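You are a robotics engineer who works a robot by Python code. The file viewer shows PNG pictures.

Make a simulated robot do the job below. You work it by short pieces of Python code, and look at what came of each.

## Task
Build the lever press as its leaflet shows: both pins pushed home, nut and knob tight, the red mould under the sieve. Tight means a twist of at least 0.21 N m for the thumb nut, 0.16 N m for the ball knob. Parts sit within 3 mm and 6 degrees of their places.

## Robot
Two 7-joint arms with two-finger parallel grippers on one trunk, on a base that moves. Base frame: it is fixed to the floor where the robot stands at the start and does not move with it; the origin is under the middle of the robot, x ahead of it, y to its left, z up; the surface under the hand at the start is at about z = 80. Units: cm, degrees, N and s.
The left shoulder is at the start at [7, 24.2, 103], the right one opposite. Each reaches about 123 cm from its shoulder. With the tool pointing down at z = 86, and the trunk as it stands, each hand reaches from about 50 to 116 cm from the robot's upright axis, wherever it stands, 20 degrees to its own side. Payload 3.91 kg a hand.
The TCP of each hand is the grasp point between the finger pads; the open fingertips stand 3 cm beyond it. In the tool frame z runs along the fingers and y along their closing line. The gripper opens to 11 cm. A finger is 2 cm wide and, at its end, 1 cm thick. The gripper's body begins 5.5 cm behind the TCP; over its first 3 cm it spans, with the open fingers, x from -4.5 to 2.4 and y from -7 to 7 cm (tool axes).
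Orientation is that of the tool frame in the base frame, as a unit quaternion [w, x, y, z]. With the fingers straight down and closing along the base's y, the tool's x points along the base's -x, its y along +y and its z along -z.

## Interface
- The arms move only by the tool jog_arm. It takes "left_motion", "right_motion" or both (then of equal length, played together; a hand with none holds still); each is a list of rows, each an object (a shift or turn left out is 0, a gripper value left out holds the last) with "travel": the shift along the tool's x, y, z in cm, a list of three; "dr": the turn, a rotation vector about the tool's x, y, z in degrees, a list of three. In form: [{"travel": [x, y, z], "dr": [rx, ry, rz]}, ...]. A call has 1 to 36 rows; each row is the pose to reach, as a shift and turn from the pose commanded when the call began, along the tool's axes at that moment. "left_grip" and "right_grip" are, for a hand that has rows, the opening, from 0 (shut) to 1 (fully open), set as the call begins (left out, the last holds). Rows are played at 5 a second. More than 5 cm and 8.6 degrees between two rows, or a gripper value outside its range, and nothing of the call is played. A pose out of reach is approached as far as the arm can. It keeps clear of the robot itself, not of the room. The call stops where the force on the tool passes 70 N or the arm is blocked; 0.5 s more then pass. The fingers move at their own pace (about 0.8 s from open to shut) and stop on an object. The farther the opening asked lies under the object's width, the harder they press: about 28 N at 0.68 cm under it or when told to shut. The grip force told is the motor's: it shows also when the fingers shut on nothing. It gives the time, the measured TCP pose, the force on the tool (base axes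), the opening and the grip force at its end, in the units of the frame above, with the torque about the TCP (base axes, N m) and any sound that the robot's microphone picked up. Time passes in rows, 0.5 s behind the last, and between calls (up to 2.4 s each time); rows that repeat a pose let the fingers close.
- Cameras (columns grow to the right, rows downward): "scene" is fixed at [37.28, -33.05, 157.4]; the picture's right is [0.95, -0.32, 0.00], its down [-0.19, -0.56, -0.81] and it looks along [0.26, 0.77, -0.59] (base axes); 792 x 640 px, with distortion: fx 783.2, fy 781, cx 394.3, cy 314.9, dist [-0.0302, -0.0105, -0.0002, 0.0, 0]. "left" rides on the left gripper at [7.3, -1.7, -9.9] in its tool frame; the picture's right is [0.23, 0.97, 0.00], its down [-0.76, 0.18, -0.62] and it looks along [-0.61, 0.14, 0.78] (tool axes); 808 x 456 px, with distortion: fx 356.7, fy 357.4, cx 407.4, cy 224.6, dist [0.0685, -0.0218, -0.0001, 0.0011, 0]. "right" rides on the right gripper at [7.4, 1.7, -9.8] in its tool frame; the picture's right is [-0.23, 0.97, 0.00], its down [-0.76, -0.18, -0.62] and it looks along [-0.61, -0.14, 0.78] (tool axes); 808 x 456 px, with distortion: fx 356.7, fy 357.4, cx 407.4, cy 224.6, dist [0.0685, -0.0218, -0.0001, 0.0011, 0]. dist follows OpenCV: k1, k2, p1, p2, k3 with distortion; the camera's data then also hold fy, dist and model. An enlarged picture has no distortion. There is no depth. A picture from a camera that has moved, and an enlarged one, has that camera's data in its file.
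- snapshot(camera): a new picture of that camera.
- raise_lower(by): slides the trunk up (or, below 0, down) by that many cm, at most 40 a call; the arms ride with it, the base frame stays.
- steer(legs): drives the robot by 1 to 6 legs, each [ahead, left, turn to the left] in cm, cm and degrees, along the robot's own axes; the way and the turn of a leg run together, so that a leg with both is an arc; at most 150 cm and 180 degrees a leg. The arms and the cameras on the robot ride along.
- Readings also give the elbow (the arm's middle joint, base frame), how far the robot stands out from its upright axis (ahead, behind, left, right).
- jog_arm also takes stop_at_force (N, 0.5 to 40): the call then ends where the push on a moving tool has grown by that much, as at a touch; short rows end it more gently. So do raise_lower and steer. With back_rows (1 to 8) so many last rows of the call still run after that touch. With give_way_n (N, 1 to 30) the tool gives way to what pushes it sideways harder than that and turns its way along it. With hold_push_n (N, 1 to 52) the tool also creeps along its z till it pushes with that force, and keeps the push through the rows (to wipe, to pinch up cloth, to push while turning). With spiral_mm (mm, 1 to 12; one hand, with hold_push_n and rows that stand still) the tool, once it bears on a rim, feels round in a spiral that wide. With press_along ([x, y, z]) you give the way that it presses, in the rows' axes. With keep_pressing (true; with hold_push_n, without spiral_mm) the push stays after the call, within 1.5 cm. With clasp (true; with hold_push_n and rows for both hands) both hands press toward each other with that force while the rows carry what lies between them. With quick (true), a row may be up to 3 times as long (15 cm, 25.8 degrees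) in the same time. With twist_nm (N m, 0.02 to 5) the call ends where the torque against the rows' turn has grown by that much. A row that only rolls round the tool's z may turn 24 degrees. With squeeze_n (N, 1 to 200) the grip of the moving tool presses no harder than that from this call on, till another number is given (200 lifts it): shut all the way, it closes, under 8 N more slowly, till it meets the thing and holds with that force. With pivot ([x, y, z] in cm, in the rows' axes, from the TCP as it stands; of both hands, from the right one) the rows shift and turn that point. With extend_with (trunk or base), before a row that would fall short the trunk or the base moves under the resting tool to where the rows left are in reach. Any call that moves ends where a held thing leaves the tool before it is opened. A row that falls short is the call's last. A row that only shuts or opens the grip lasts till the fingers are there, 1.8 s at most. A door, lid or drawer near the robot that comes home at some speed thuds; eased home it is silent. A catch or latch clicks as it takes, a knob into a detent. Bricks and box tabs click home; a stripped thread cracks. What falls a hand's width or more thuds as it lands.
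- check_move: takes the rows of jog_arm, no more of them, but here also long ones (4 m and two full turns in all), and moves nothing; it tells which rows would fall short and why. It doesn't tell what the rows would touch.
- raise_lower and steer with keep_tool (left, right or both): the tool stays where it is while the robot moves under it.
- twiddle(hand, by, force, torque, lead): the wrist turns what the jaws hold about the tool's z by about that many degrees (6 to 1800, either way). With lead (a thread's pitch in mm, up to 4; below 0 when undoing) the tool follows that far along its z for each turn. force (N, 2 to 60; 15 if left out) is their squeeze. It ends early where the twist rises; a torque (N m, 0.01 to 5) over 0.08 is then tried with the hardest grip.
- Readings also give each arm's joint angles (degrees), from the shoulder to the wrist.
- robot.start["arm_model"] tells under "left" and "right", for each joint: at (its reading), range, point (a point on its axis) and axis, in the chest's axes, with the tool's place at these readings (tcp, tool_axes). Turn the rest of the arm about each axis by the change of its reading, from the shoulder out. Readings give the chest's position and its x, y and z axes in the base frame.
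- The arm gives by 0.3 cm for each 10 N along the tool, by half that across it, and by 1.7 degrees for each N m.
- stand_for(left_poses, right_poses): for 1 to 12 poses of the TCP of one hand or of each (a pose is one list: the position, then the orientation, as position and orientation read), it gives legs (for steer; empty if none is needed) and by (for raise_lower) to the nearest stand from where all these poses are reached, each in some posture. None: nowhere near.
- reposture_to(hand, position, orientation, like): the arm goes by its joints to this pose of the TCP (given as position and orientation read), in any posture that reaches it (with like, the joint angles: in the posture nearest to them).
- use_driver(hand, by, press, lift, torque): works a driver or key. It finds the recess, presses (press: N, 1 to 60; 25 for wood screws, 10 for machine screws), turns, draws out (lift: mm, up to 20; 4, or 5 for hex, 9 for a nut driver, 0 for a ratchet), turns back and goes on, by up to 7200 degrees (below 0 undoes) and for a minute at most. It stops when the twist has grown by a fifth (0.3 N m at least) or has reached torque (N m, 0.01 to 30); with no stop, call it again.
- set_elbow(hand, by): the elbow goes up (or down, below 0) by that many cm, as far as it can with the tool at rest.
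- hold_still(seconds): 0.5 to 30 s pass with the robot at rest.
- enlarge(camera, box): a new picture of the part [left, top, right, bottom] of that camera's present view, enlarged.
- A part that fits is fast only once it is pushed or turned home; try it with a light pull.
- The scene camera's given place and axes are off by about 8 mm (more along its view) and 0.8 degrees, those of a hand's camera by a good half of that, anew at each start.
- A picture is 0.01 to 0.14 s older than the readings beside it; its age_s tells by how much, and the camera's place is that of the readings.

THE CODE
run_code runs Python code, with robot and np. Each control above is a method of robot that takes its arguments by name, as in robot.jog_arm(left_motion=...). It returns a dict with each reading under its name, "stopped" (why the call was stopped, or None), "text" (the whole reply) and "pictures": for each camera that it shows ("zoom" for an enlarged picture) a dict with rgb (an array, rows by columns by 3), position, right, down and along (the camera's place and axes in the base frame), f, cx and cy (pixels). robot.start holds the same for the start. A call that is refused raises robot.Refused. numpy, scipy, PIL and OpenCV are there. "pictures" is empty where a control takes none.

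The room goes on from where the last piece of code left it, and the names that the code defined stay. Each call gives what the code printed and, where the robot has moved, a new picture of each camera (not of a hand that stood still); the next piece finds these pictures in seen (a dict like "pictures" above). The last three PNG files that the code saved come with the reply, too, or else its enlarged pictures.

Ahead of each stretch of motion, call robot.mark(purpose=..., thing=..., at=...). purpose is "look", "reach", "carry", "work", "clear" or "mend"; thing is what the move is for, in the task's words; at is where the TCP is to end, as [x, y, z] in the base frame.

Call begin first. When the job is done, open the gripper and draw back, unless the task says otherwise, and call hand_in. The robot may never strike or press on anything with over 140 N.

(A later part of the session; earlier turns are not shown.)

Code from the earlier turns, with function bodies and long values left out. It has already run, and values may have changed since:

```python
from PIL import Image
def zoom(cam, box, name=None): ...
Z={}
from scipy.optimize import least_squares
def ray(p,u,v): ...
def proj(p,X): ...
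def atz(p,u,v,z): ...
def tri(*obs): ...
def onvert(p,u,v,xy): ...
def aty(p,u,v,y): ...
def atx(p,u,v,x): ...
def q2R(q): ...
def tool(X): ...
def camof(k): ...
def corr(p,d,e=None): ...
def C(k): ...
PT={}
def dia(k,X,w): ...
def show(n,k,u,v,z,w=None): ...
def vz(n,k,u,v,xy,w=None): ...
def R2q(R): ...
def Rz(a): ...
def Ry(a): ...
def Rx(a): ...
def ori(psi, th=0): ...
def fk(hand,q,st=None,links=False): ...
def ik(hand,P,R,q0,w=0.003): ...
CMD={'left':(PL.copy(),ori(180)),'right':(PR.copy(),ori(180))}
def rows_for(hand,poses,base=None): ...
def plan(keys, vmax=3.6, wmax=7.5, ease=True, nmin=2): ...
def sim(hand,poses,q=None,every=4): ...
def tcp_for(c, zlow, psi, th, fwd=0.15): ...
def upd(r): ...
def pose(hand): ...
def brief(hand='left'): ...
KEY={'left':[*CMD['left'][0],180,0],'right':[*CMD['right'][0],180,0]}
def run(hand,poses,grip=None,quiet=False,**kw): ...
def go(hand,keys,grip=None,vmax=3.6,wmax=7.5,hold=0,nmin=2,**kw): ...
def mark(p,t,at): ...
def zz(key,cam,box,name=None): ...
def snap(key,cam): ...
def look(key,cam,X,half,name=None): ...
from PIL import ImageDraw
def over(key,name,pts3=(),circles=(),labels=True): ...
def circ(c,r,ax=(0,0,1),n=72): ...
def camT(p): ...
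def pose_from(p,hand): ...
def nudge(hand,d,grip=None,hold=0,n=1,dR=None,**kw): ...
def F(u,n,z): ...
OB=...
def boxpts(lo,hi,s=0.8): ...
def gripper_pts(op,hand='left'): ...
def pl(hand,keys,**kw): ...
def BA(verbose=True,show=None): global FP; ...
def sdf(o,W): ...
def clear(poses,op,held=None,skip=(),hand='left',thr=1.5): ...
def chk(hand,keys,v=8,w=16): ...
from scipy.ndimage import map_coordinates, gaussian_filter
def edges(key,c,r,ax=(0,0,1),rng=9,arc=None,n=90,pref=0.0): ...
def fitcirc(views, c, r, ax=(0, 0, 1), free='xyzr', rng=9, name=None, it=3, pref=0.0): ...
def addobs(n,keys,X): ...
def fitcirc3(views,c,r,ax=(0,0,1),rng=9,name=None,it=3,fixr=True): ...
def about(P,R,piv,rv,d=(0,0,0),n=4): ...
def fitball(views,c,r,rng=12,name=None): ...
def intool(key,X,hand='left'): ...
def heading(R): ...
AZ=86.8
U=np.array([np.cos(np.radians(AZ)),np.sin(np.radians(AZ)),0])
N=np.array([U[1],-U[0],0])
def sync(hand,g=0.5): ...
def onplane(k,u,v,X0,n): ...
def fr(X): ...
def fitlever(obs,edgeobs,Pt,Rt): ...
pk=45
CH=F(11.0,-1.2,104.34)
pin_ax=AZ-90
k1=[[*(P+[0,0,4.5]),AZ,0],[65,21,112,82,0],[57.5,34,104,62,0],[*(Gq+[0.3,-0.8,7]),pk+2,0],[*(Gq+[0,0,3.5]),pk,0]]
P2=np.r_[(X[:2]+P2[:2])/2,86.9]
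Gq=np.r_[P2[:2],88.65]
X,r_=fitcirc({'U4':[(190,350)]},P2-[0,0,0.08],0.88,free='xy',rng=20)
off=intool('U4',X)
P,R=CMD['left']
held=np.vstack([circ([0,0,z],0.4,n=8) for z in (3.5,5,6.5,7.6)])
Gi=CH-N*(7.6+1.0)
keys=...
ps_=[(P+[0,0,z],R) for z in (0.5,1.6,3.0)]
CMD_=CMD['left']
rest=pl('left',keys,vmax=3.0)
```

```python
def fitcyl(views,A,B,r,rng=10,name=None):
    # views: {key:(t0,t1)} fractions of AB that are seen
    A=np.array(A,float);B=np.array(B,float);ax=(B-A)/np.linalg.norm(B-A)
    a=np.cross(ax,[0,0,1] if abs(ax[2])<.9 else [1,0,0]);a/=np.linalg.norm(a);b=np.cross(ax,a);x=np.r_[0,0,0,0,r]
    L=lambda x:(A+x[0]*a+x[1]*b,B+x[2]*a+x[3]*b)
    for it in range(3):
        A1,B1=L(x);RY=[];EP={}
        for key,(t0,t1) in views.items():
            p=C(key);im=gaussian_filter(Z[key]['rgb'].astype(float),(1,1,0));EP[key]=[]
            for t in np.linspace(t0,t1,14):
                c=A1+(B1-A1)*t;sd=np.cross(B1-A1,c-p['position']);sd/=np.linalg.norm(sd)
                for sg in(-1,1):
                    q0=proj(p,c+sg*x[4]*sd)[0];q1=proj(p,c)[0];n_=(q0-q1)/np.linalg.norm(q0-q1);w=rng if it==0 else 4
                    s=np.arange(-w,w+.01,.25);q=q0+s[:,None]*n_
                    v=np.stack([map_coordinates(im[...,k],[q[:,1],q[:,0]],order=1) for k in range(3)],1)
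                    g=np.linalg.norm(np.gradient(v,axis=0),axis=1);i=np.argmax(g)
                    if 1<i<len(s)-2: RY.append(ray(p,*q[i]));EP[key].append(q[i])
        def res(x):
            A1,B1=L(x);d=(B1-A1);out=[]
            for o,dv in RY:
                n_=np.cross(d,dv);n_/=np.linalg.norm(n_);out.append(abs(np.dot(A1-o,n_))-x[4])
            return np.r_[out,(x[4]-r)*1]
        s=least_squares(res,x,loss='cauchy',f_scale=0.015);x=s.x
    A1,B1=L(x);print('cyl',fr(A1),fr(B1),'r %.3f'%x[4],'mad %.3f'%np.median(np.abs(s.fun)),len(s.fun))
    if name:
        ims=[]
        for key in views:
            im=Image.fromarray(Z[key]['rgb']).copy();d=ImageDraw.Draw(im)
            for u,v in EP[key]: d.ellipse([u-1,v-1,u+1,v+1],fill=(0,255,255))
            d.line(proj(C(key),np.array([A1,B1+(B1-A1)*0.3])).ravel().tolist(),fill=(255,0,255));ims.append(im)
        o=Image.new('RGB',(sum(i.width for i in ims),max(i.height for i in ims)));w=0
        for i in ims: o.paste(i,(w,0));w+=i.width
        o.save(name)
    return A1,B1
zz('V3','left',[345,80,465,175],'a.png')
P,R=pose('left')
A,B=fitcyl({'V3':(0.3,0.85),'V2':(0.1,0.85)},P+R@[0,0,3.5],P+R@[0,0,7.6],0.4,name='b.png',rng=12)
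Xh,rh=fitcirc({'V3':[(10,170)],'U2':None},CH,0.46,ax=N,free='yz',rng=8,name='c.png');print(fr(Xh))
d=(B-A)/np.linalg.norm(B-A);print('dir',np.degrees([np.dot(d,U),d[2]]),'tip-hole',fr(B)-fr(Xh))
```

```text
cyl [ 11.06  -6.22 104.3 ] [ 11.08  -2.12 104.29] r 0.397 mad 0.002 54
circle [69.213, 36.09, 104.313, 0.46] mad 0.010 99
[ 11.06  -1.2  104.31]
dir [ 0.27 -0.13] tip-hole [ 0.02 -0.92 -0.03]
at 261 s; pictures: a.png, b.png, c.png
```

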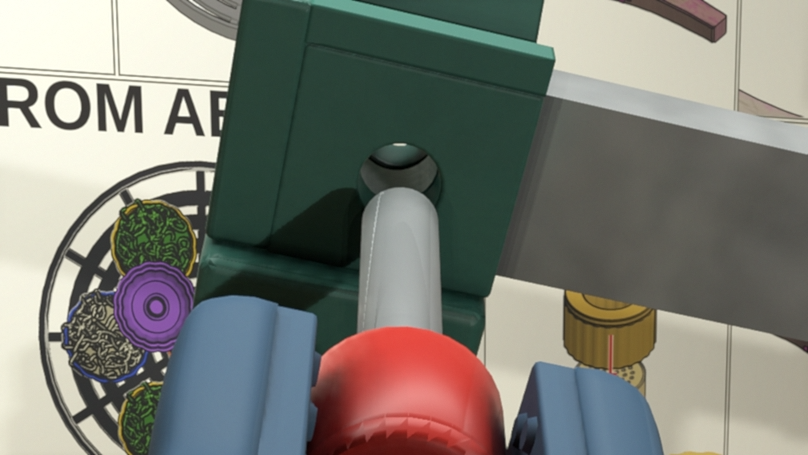

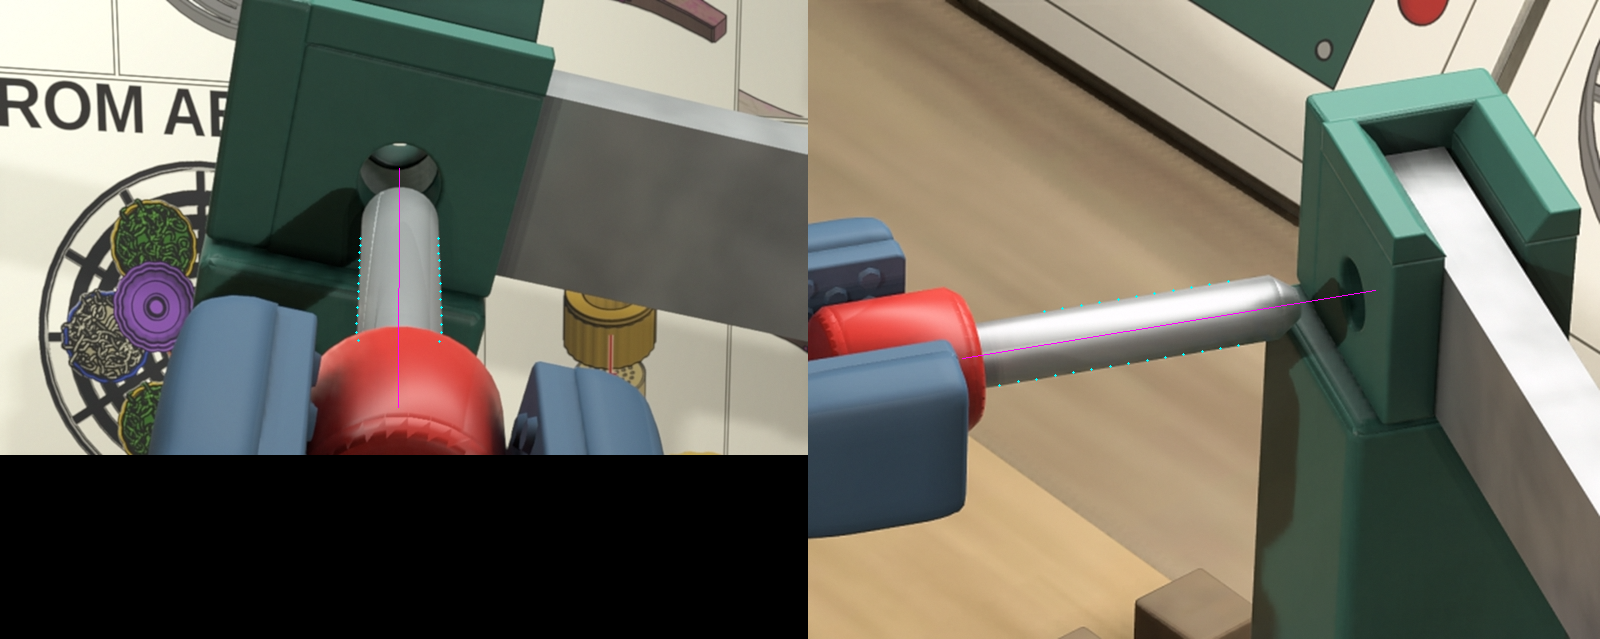

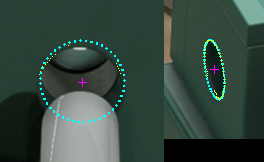

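```python
mark('work','first pin',CH-N*3.3)
P,R=CMD['left'];P0=pose('left')[0].copy();print('head underside',fr(onplane('V2',176,355,CH,U)))
ds=[0.35,0.7,1.0,1.3,1.65,2.0,2.4,2.8,3.2,3.65,4.1,4.5,4.8,5.05,5.25,5.45]
run('left',[(P+N*a-U*0.02+[0,0,0.03],R) for a in ds],stop_at_force=12)
print('went',np.dot(pose('left')[0]-P0,N))
zz('V4','left',[310,90,500,230],'a.png');look('V5','scene',CH,40,'b.png')
```

```text
head underside [ 11.    -5.96 104.33]
t 265.1 stopped stopped in row 16 (left hand): the force on the tool changed by as much as was asked; the commanded pose now lies on the row's line, as far along as the tool got | P [ 65.74  36.22 104.41] dP [-0.33  0.04  0.04] dR [0.25 0.16 0.36] | F [-1.3, 2.7, -0.6] M [-0.02, -0.01, 0.08] open 1.62 27.6 | q [-48.3, 115.0, 43.5, 124.4, -4.2, -50.3, -70.0] elbow [12.73, 71.93, 117.9]
  > ["left joints allow a turn about the tool's z of: [140.0, -250.0]", "stopped in row 16 (left hand): the force on the tool changed by as much as was asked; the commanded pose now lies on the row's line, as far along as the tool got"]
went 5.041136355533034
at 265 s; pictures: scene, left, a.png, b.png
```

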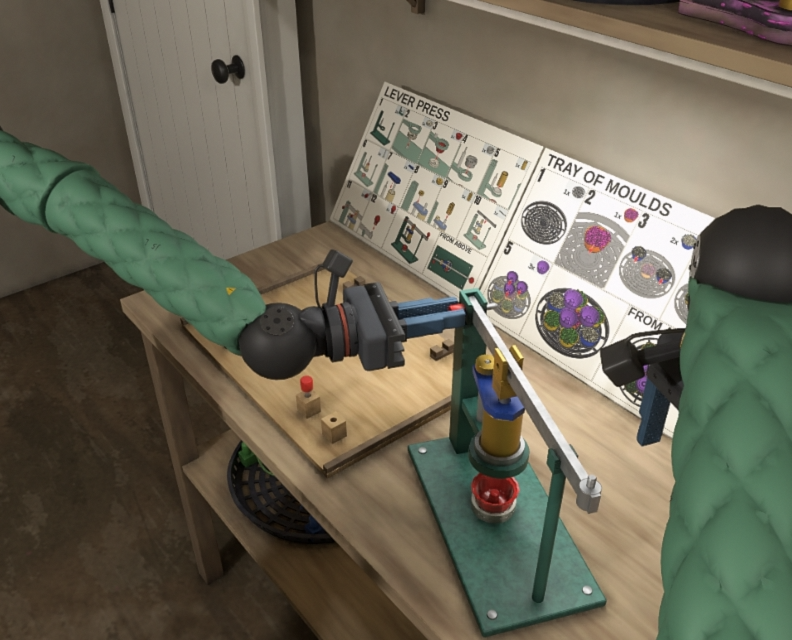

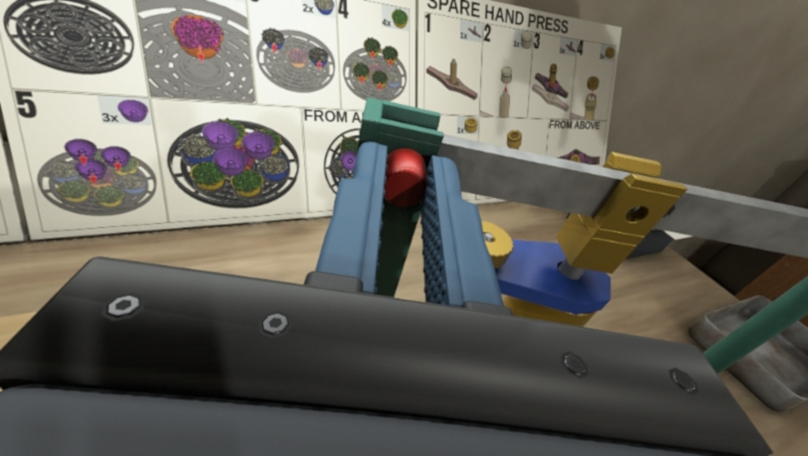

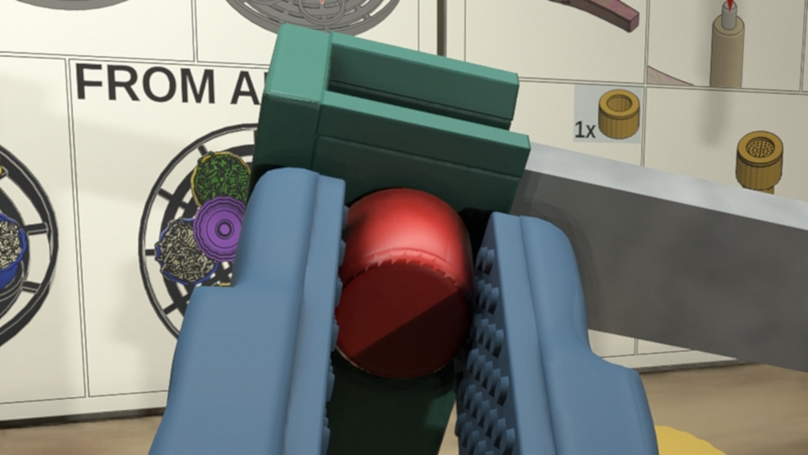

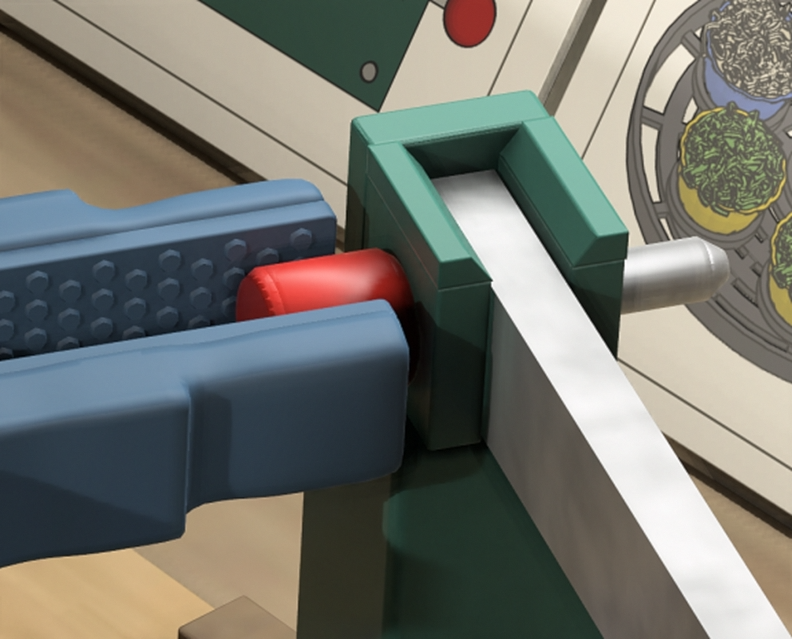

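```python
print(fr(onplane('V2',491,302,CH,U)),fr(onplane('V5',728,266,CH,U)))
P,R=CMD['left'];P1_=pose('left')[0].copy()
ds=[0.15,0.3,0.45,0.6,0.75,0.9]
run('left',[(P+N*a+U*0.02,R) for a in ds],stop_at_force=25)
print('went',np.dot(pose('left')[0]-P1_,N))
zz('V6','left',[310,90,500,230],'a.png');look('V7','scene',CH,40,'b.png')
```

```text
[ 11.    -1.91 104.36] [ 11.     3.07 104.33]
t 266.5 stopped None | P [ 66.    36.2  104.33] dP [-0.64  0.01 -0.08] dR [ 0.16 -0.09  0.12] | F [-18.7, 4.3, 0.2] M [-0.03, 0.0, 0.02] open 1.66 28.2 | q [-48.7, 115.5, 43.5, 123.8, -4.7, -49.9, -69.3] elbow [12.84, 72.26, 117.81]
  > ["left joints allow a turn about the tool's z of: [140.0, -250.0]"]
went 0.2607110287871832
at 267 s; pictures: scene, left, a.png, b.png
```

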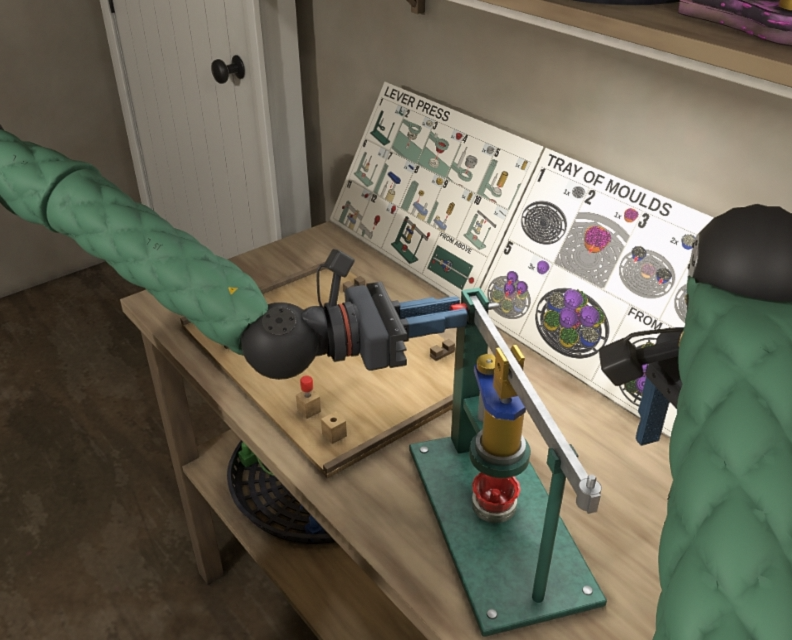

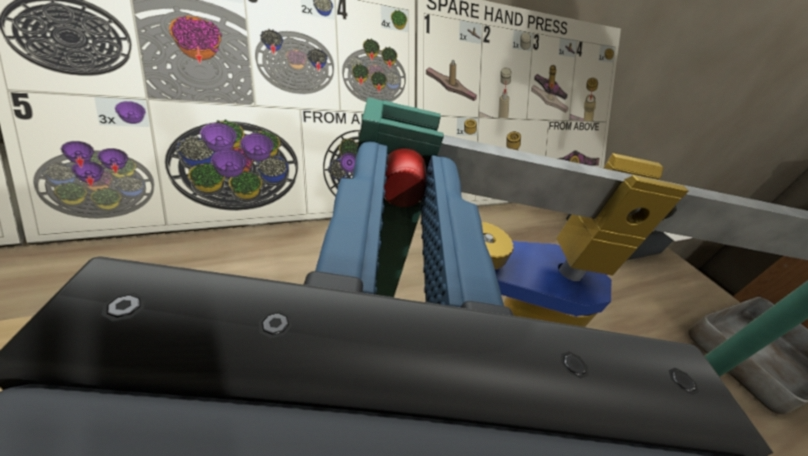

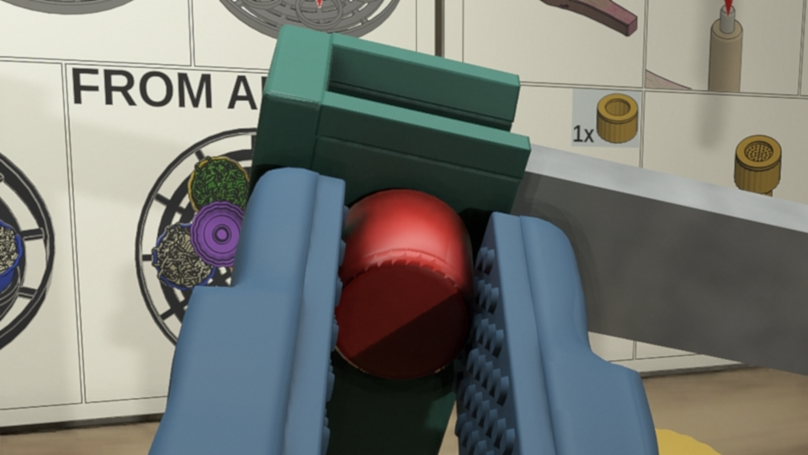

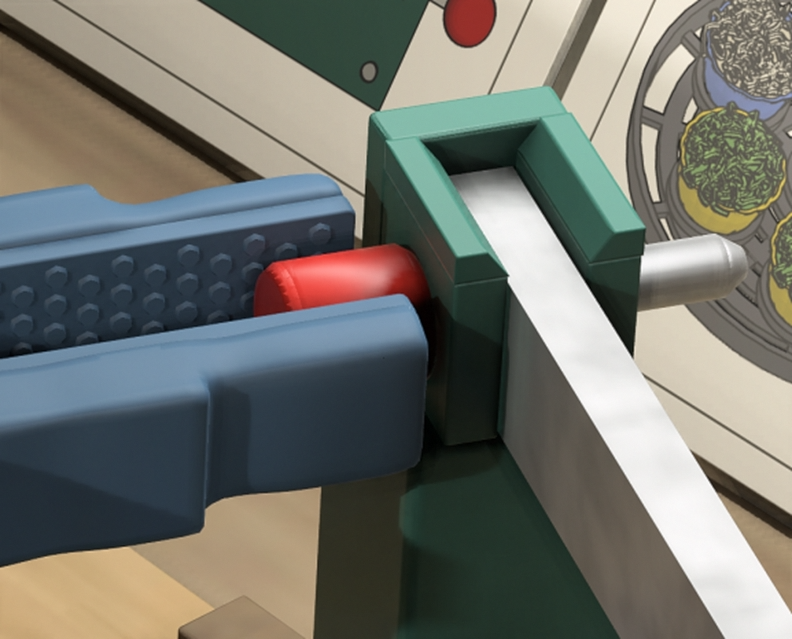

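```python
P,R=CMD['left'];Pm=pose('left')[0].copy()
ds=[-0.3,-0.55,-0.68,-0.78,-0.86,-0.86,-0.86]
r=run('left',[(P+N*a,R) for a in ds])
print('went',np.dot(pose('left')[0]-Pm,N),r.get('left_mean force'))
zz('V8','left',[310,90,500,230],'a.png');look('V9','scene',CH,40,'b.png')
```

```text
t 268.0 stopped None | P [ 65.88  36.12 104.37] dP [ 0.1  -0.12 -0.04] dR [0.09 0.16 0.04] | F [1.5, 2.0, -3.1] M [-0.04, 0.1, 0.07] open 1.64 28.5 | q [-48.1, 115.1, 43.3, 124.2, -4.2, -49.9, -69.7] elbow [12.75, 72.17, 117.96]
  > ["left joints allow a turn about the tool's z of: [140.0, -250.0]"]
went -0.11534717130238885 [1.38, 1.74, -2.63]
at 268 s; pictures: scene, left, a.png, b.png
```

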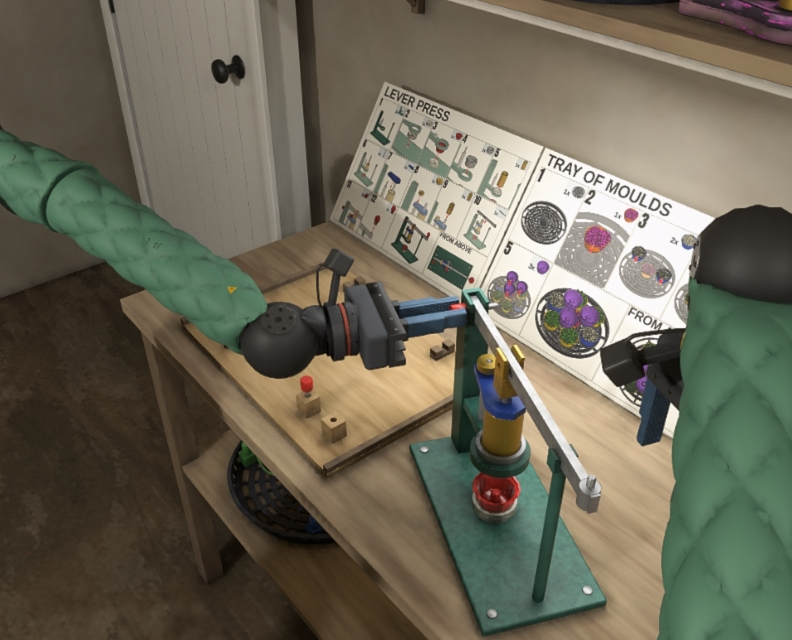

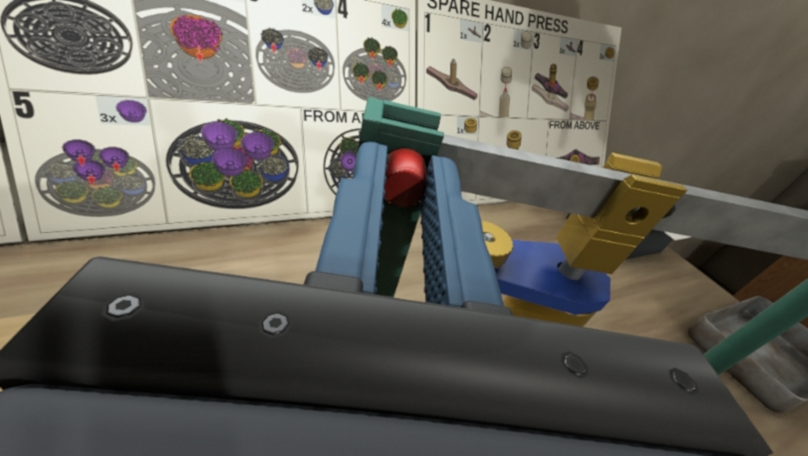

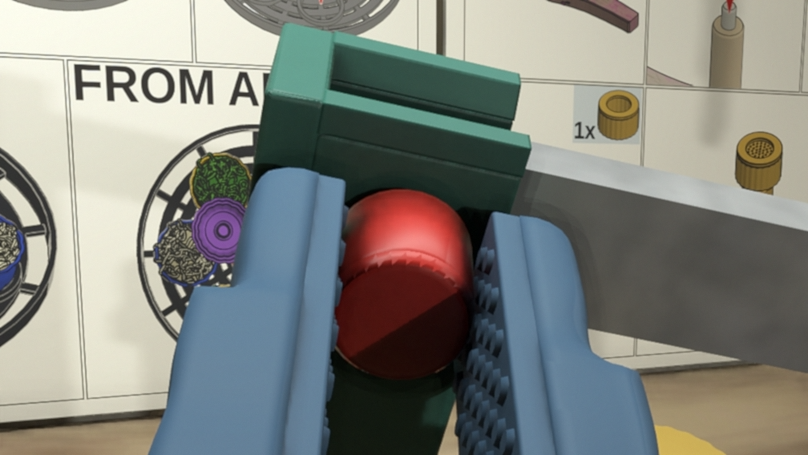

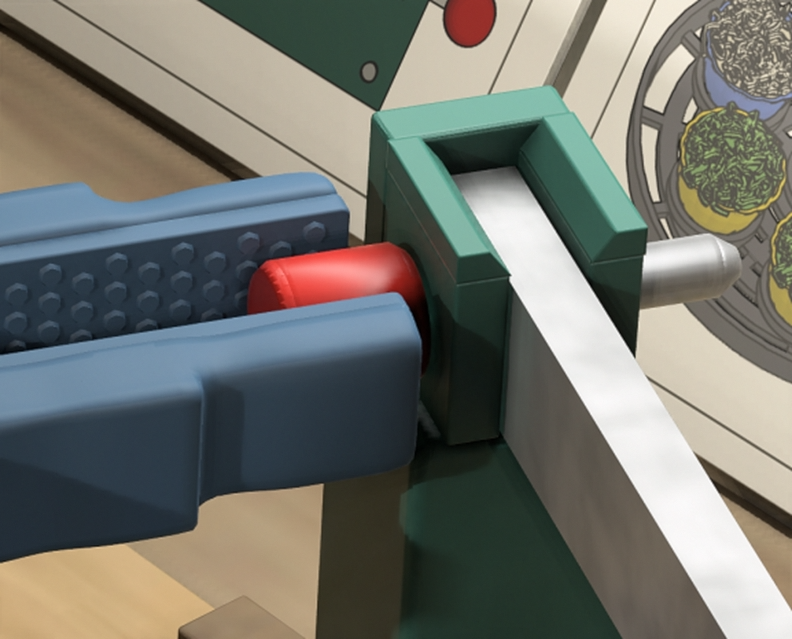

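```python
P,R=CMD['left'];Pm=pose('left')[0].copy()
ds=[0.12,0.24,0.34,0.43,0.5,0.5,0.5]
r=run('left',[(P+N*a+U*0.02*min(1,a*4)-[0,0,0.03],R) for a in ds],stop_at_force=10)
print('went',np.dot(pose('left')[0]-Pm,N),r.get('left_mean force'))
look('V10','scene',CH+N*0.3,20,'b.png');zz('V11','left',[345,95,465,185],'a.png')
look('V12','scene',F(0,0,92),110,'c.png')
```

```text
t 269.6 stopped None | P [ 65.98  36.08 104.44] dP [-0.3  -0.15  0.06] dR [ 0.16 -0.   -0.04] | F [-8.2, 3.9, -0.1] M [0.01, 0.01, 0.07] open 1.64 27.6 | q [-48.4, 115.4, 43.3, 123.9, -4.6, -50.0, -69.3] elbow [12.44, 71.77, 118.14]
  > ["left joints allow a turn about the tool's z of: [140.0, -250.0]"]
went 0.10207693661793313 [-8.07, 3.72, -0.55]
at 270 s; pictures: scene, left, b.png, a.png, c.png
```

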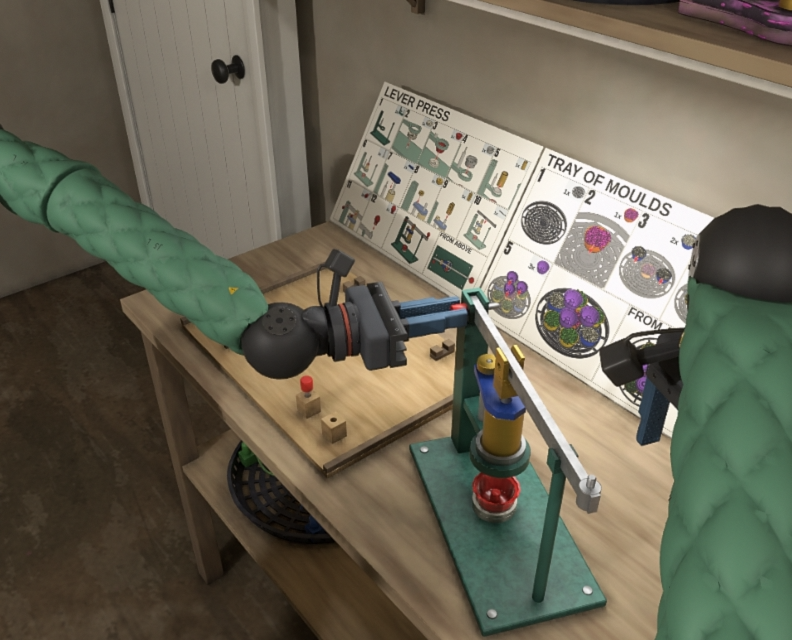

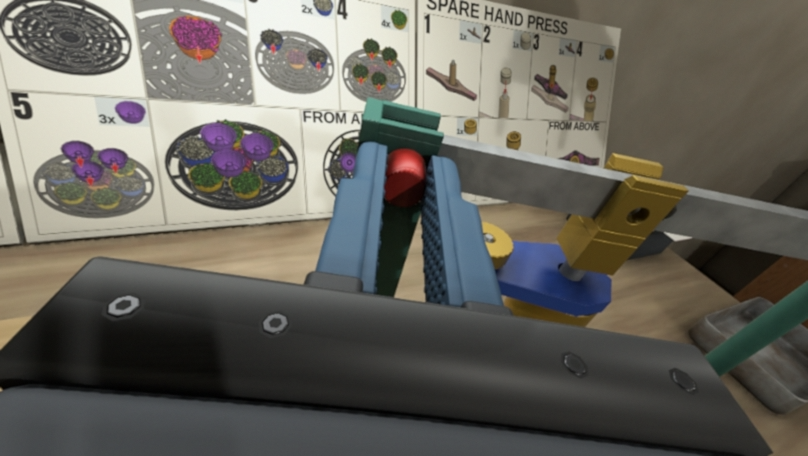

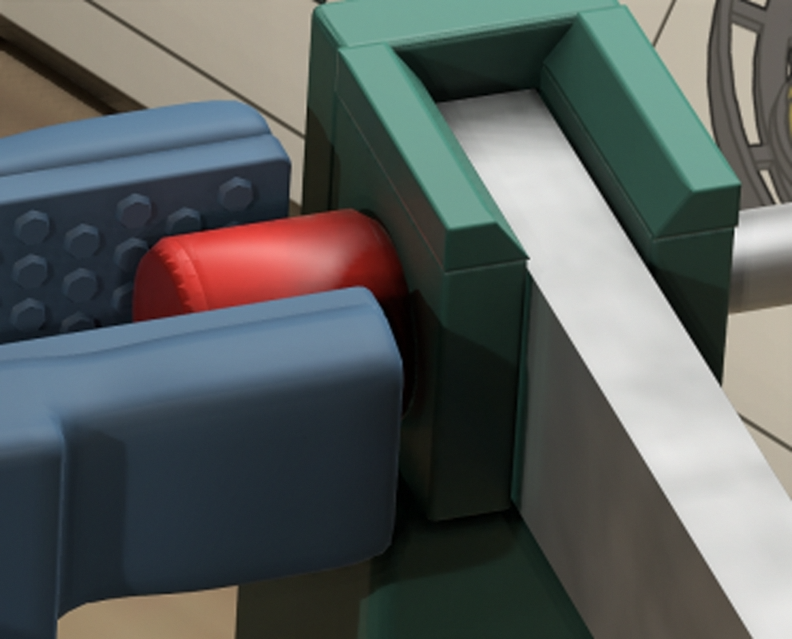

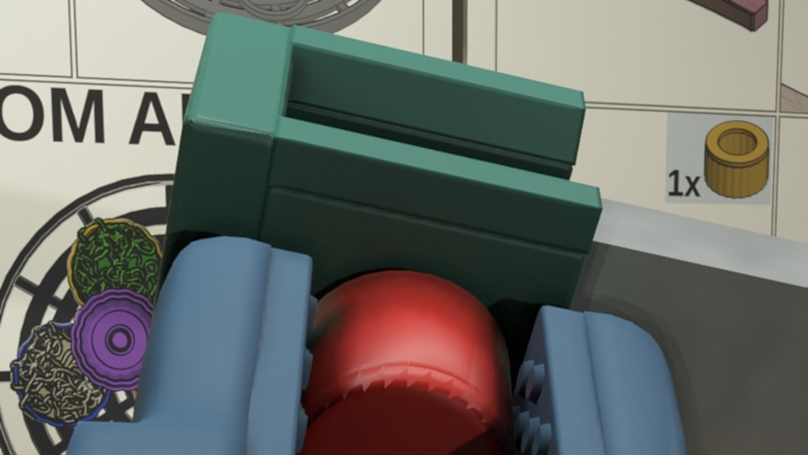

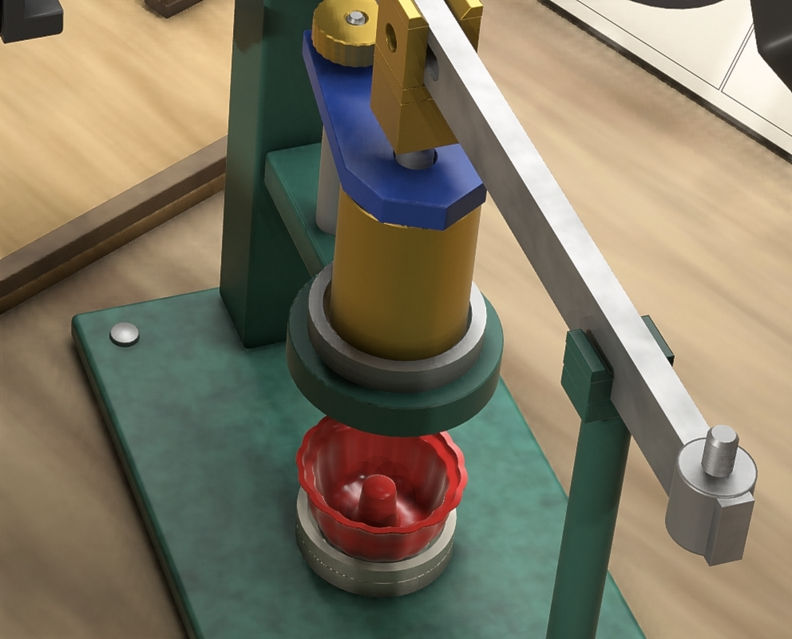

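```python
P,R=CMD['left']
mark('clear','first pin',P-N*4)
run('left',[(P-N*0.18,R)]*2,grip=0.27,quiet=True)
sync('left');P,R=CMD['left']
OB['pinA']=('b',F(11.05,-1.8,0),AZ,0.9,0.85,103.45,105.25)
P1=PT['pin1'].copy();Gq=np.r_[P1[:2],88.65]
k1=[[*(P-N*3.5),pin_ax,90],[58,40,103,12,65],[53,48,97.5,38,14],[*(Gq+[0,0,3.5]),pk,0]]
clear(pl('left',k1,vmax=1.5),3.0,skip=('floor',),thr=2);chk('left',k1)
mark('reach','second pin',Gq)
go('left',k1,vmax=3.2)
look('W1','left',P1-[0,0,1],90);look('W2','scene',F(5.5,0,104),55,'b.png');look('W3','scene',F(-16,0,104),45,'c.png')
X,r_=fitcirc({'W1':[(190,350)]},P1-[0,0,0.08],0.88,free='xy',rng=20);over('W1','a.png',[P1,X],[(X,r_)])
```

```text
> ["left joints allow a turn about the tool's z of: [140.0, -250.0]"]
clear {'finger/column': (0.64, 0), 'finger/leverp': (1.72, 0), 'finger/fork': (0.97, 0), 'finger/pinA': (0.41, 0)} of 20
8 every row is in reach
t 274.4 stopped None | P [51.82 50.18 92.2 ] dP [-0.01 -0.11  0.05] dR [ 0.26 -0.02 -0.18] | F [1.1, -0.2, -0.1] M [0.0, -0.03, -0.02] open 2.96 0.0 | q [-34.6, 112.5, 32.9, 111.6, 105.1, -79.6, -102.3] elbow [7.42, 73.41, 120.02]
  > ["left joints allow a turn about the tool's z of: [70.0, -290.0]"]
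circle [51.802, 50.264, 86.821, 0.88] mad 0.003 40
at 274 s; pictures: scene, left, b.png, c.png, a.png
```

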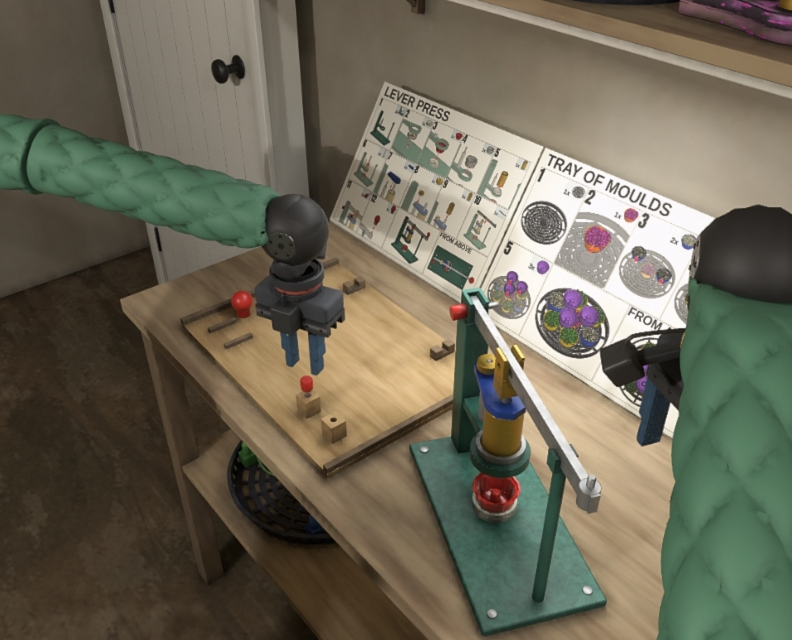

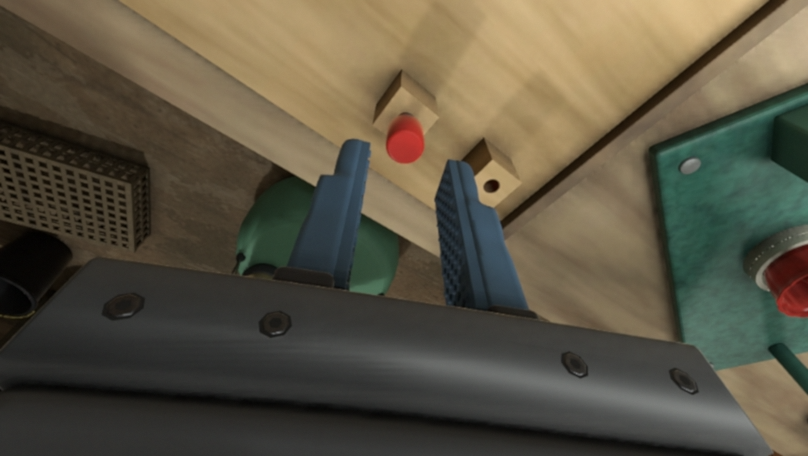

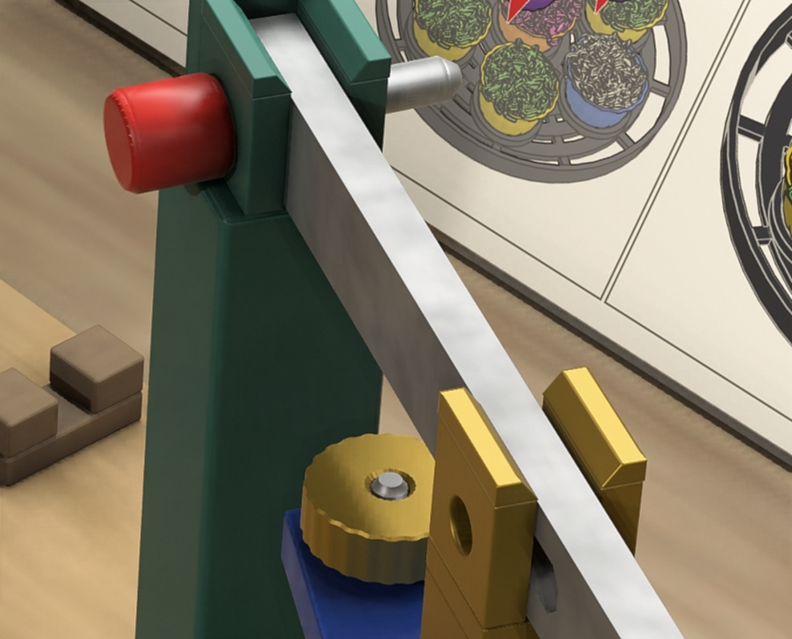

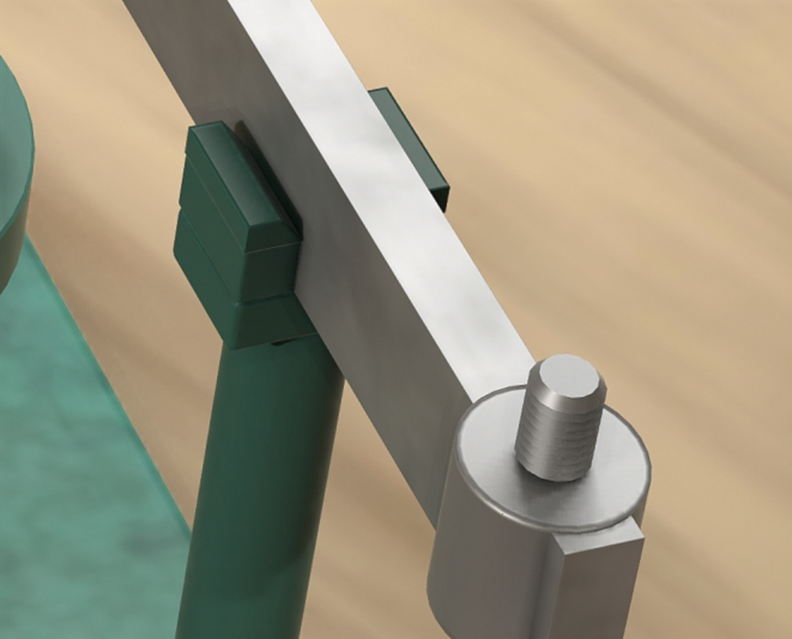

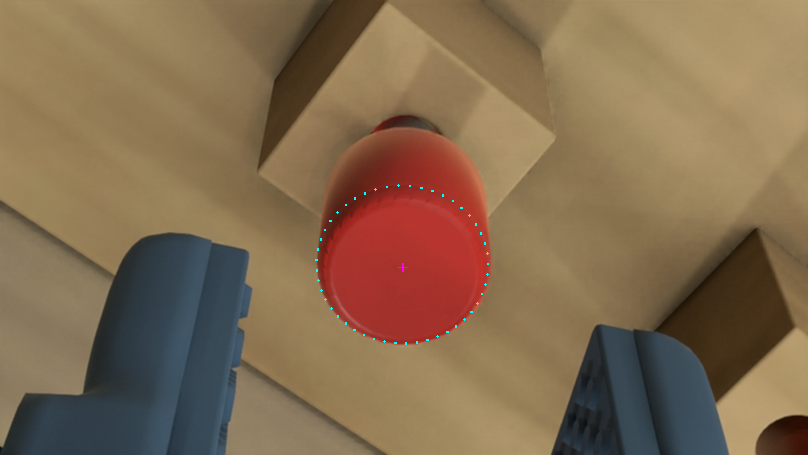

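```python
print('stud',fr(atz(C('W2'),389,481,100.61)),'was',fr(PT['stud_top']))
cts=[atz(C('W2'),u,v,105.93) for u,v in [(439,393),(498,488),(647,461),(585,367)]];print([fr(c) for c in cts])
print('col c3',fr(atz(C('W2'),391,58,106.05)),fr(PT['col_c3']))
print('rest',fr(atz(C('W3'),188,126,104.4)),fr(atz(C('W3'),386,87,104.4)))
print('knob stud',fr(atz(C('W3'),569,375,106.63)),fr(atz(C('U3'),572,375,106.63)))
v=cts[0]-cts[1]+cts[3]-cts[2];w=cts[2]-cts[1]+cts[3]-cts[0];print(np.degrees(np.arctan2(v[1],v[0])),np.degrees(np.arctan2(w[1],w[0])))
sync('left');Gq=np.r_[(X[:2]+P1[:2])/2,88.62]
go('left',[[*Gq,pk,0]],vmax=1.5)
look('W4','left',P1-[0,0,1],90)
X,r_=fitcirc({'W4':[(190,350)]},P1-[0,0,0.08],0.88,free='xy',rng=20);over('W4','a.png',[P1,X],[(X,r_)]);off=intool('W4',X);print(off)
```

```text
stud [  5.54   0.16 100.61] was [  5.54  -0.03 100.6 ]
[array([  1.2 ,  -1.06, 105.93]), array([ -1.19,  -1.05, 105.93]), array([ -1.19,   1.34, 105.93]), array([  1.21,   1.33, 105.93])]
col c3 [  9.71   1.4  106.05] [  9.73   1.15 106.06]
rest [-13.12  -1.14 104.4 ] [-13.15   1.25 104.4 ]
knob stud [-19.41  -0.03 106.63] [-19.42   0.   106.63]
86.91064733198537 -3.0356770977649394
t 275.6 stopped None | P [51.91 50.43 88.75] dP [0.09 0.16 0.13] dR [ 0.21  0.09 -0.18] | F [-0.2, 0.5, 0.8] M [0.01, 0.0, 0.01] open 2.96 0.0 | q [-36.9, 112.4, 31.6, 111.9, 103.5, -76.6, -102.0] elbow [8.14, 73.23, 119.29]
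  > ["left joints allow a turn about the tool's z of: [70.0, -290.0]"]
circle [51.919, 50.154, 86.821, 0.88] mad 0.003 38
[-0.11  0.1   1.79]
at 276 s; pictures: scene, left, a.png
```

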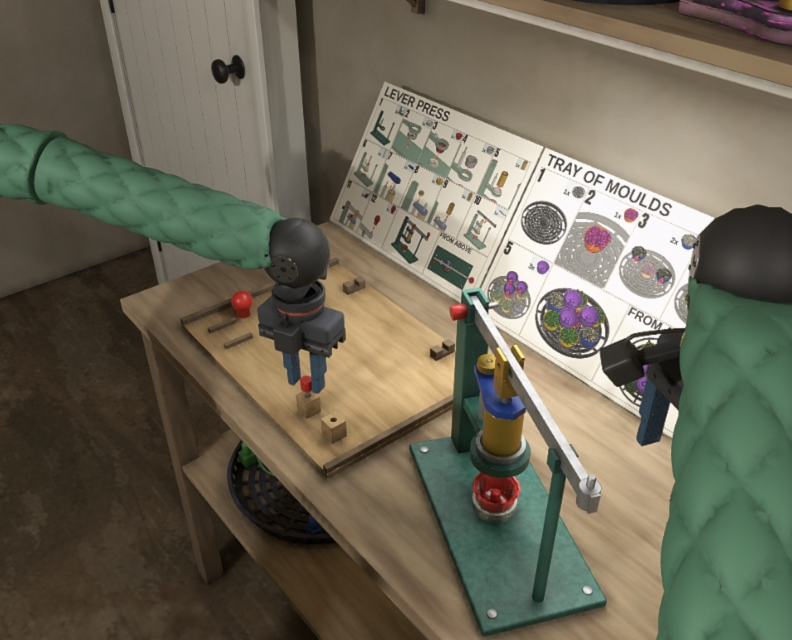

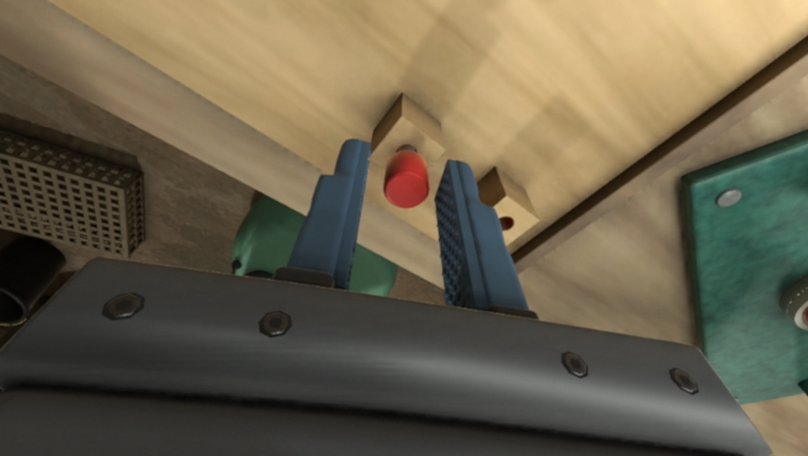

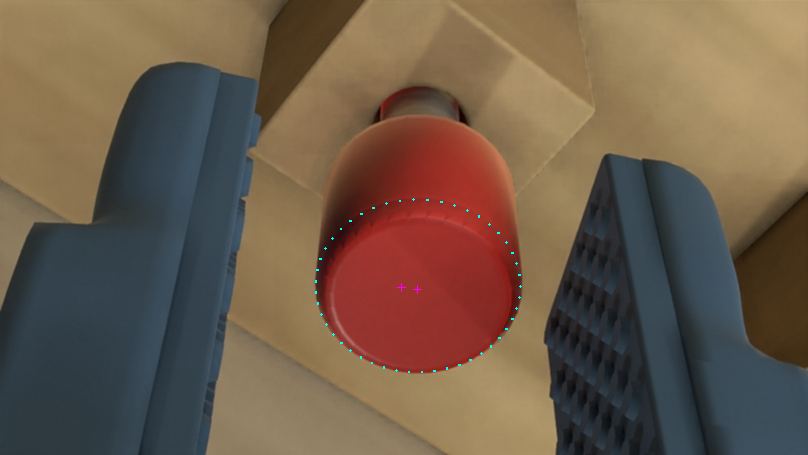

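```python
P,R=CMD['left']
nudge('left',R@np.array([off[0]*0.7,off[1],0]),grip=0.0,hold=2)
sync('left');P,R=CMD['left']
OB.pop('pin1')
CH2=F(0.0,-1.05,104.28)
Gi=CH2-N*(7.65+1.0)
keys=[[*(P+[0,0,4.2]),pk,0],[52.5,48,96.5,40,12],[55,35,102,16,58],[*(Gi-N*2.0+U*0.8-[0,0,0.1]),pin_ax+2,86],[*Gi,pin_ax,90]]
clear(pl('left',keys,vmax=1.5),1.8,held,skip=('floor','blk1'),thr=2);chk('left',keys+[[*(Gi+N*5.3),pin_ax,90]])
mark('carry','second pin into the clevis',CH2-N*3.4)
ps_=[(P+[0,0,z],R) for z in (0.5,1.6,3.0)];CMD_=CMD['left']
CMD['left']=(P+[0,0,3.0],R);rest=pl('left',keys,vmax=3.0);CMD['left']=CMD_
run('left',ps_+rest);KEY['left']=keys[-1]
zz('X1','left',[345,80,465,175],'a.png');look('X2','scene',CH2-N*2,42,'c.png');snap('X0','left')
P,R=pose('left')
A,B=fitcyl({'X1':(0.3,0.85),'X2':(0.1,0.85)},P+R@[0,0,3.5],P+R@[0,0,7.6],0.4,name='b.png',rng=12)
```

```text
t 276.2 stopped None | P [51.9  50.25 88.6 ] dP [ 0.07  0.1  -0.02] dR [ 0.17  0.19 -0.08] | F [-0.4, 0.0, -0.5] M [0.05, 0.02, -0.02] open 1.67 27.9 | q [-37.0, 112.6, 31.7, 111.9, 103.6, -76.6, -101.9] elbow [7.86, 73.48, 119.19]
  > ["left joints allow a turn about the tool's z of: [70.0, -290.0]"]
clear {'held/clevis': (0.92, 24), 'held/leverp': (1.65, 24)} of 25
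9 every row is in reach
t 280.5 stopped None | P [ 60.05  25.65 104.35] dP [-0.06  0.13  0.07] dR [-0.33 -0.07  0.12] | F [1.2, -0.4, -0.1] M [0.01, 0.05, -0.04] open 1.67 28.1 | q [-46.6, 124.7, 42.3, 133.4, -0.8, -65.2, -64.6] elbow [17.62, 67.1, 123.64]
  > ["left joints allow a turn about the tool's z of: [130.0, -250.0]"]
cyl [  0.13  -6.27 104.31] [  0.1   -2.17 104.31] r 0.403 mad 0.002 54
at 280 s; pictures: scene, left, a.png, c.png, b.png
```

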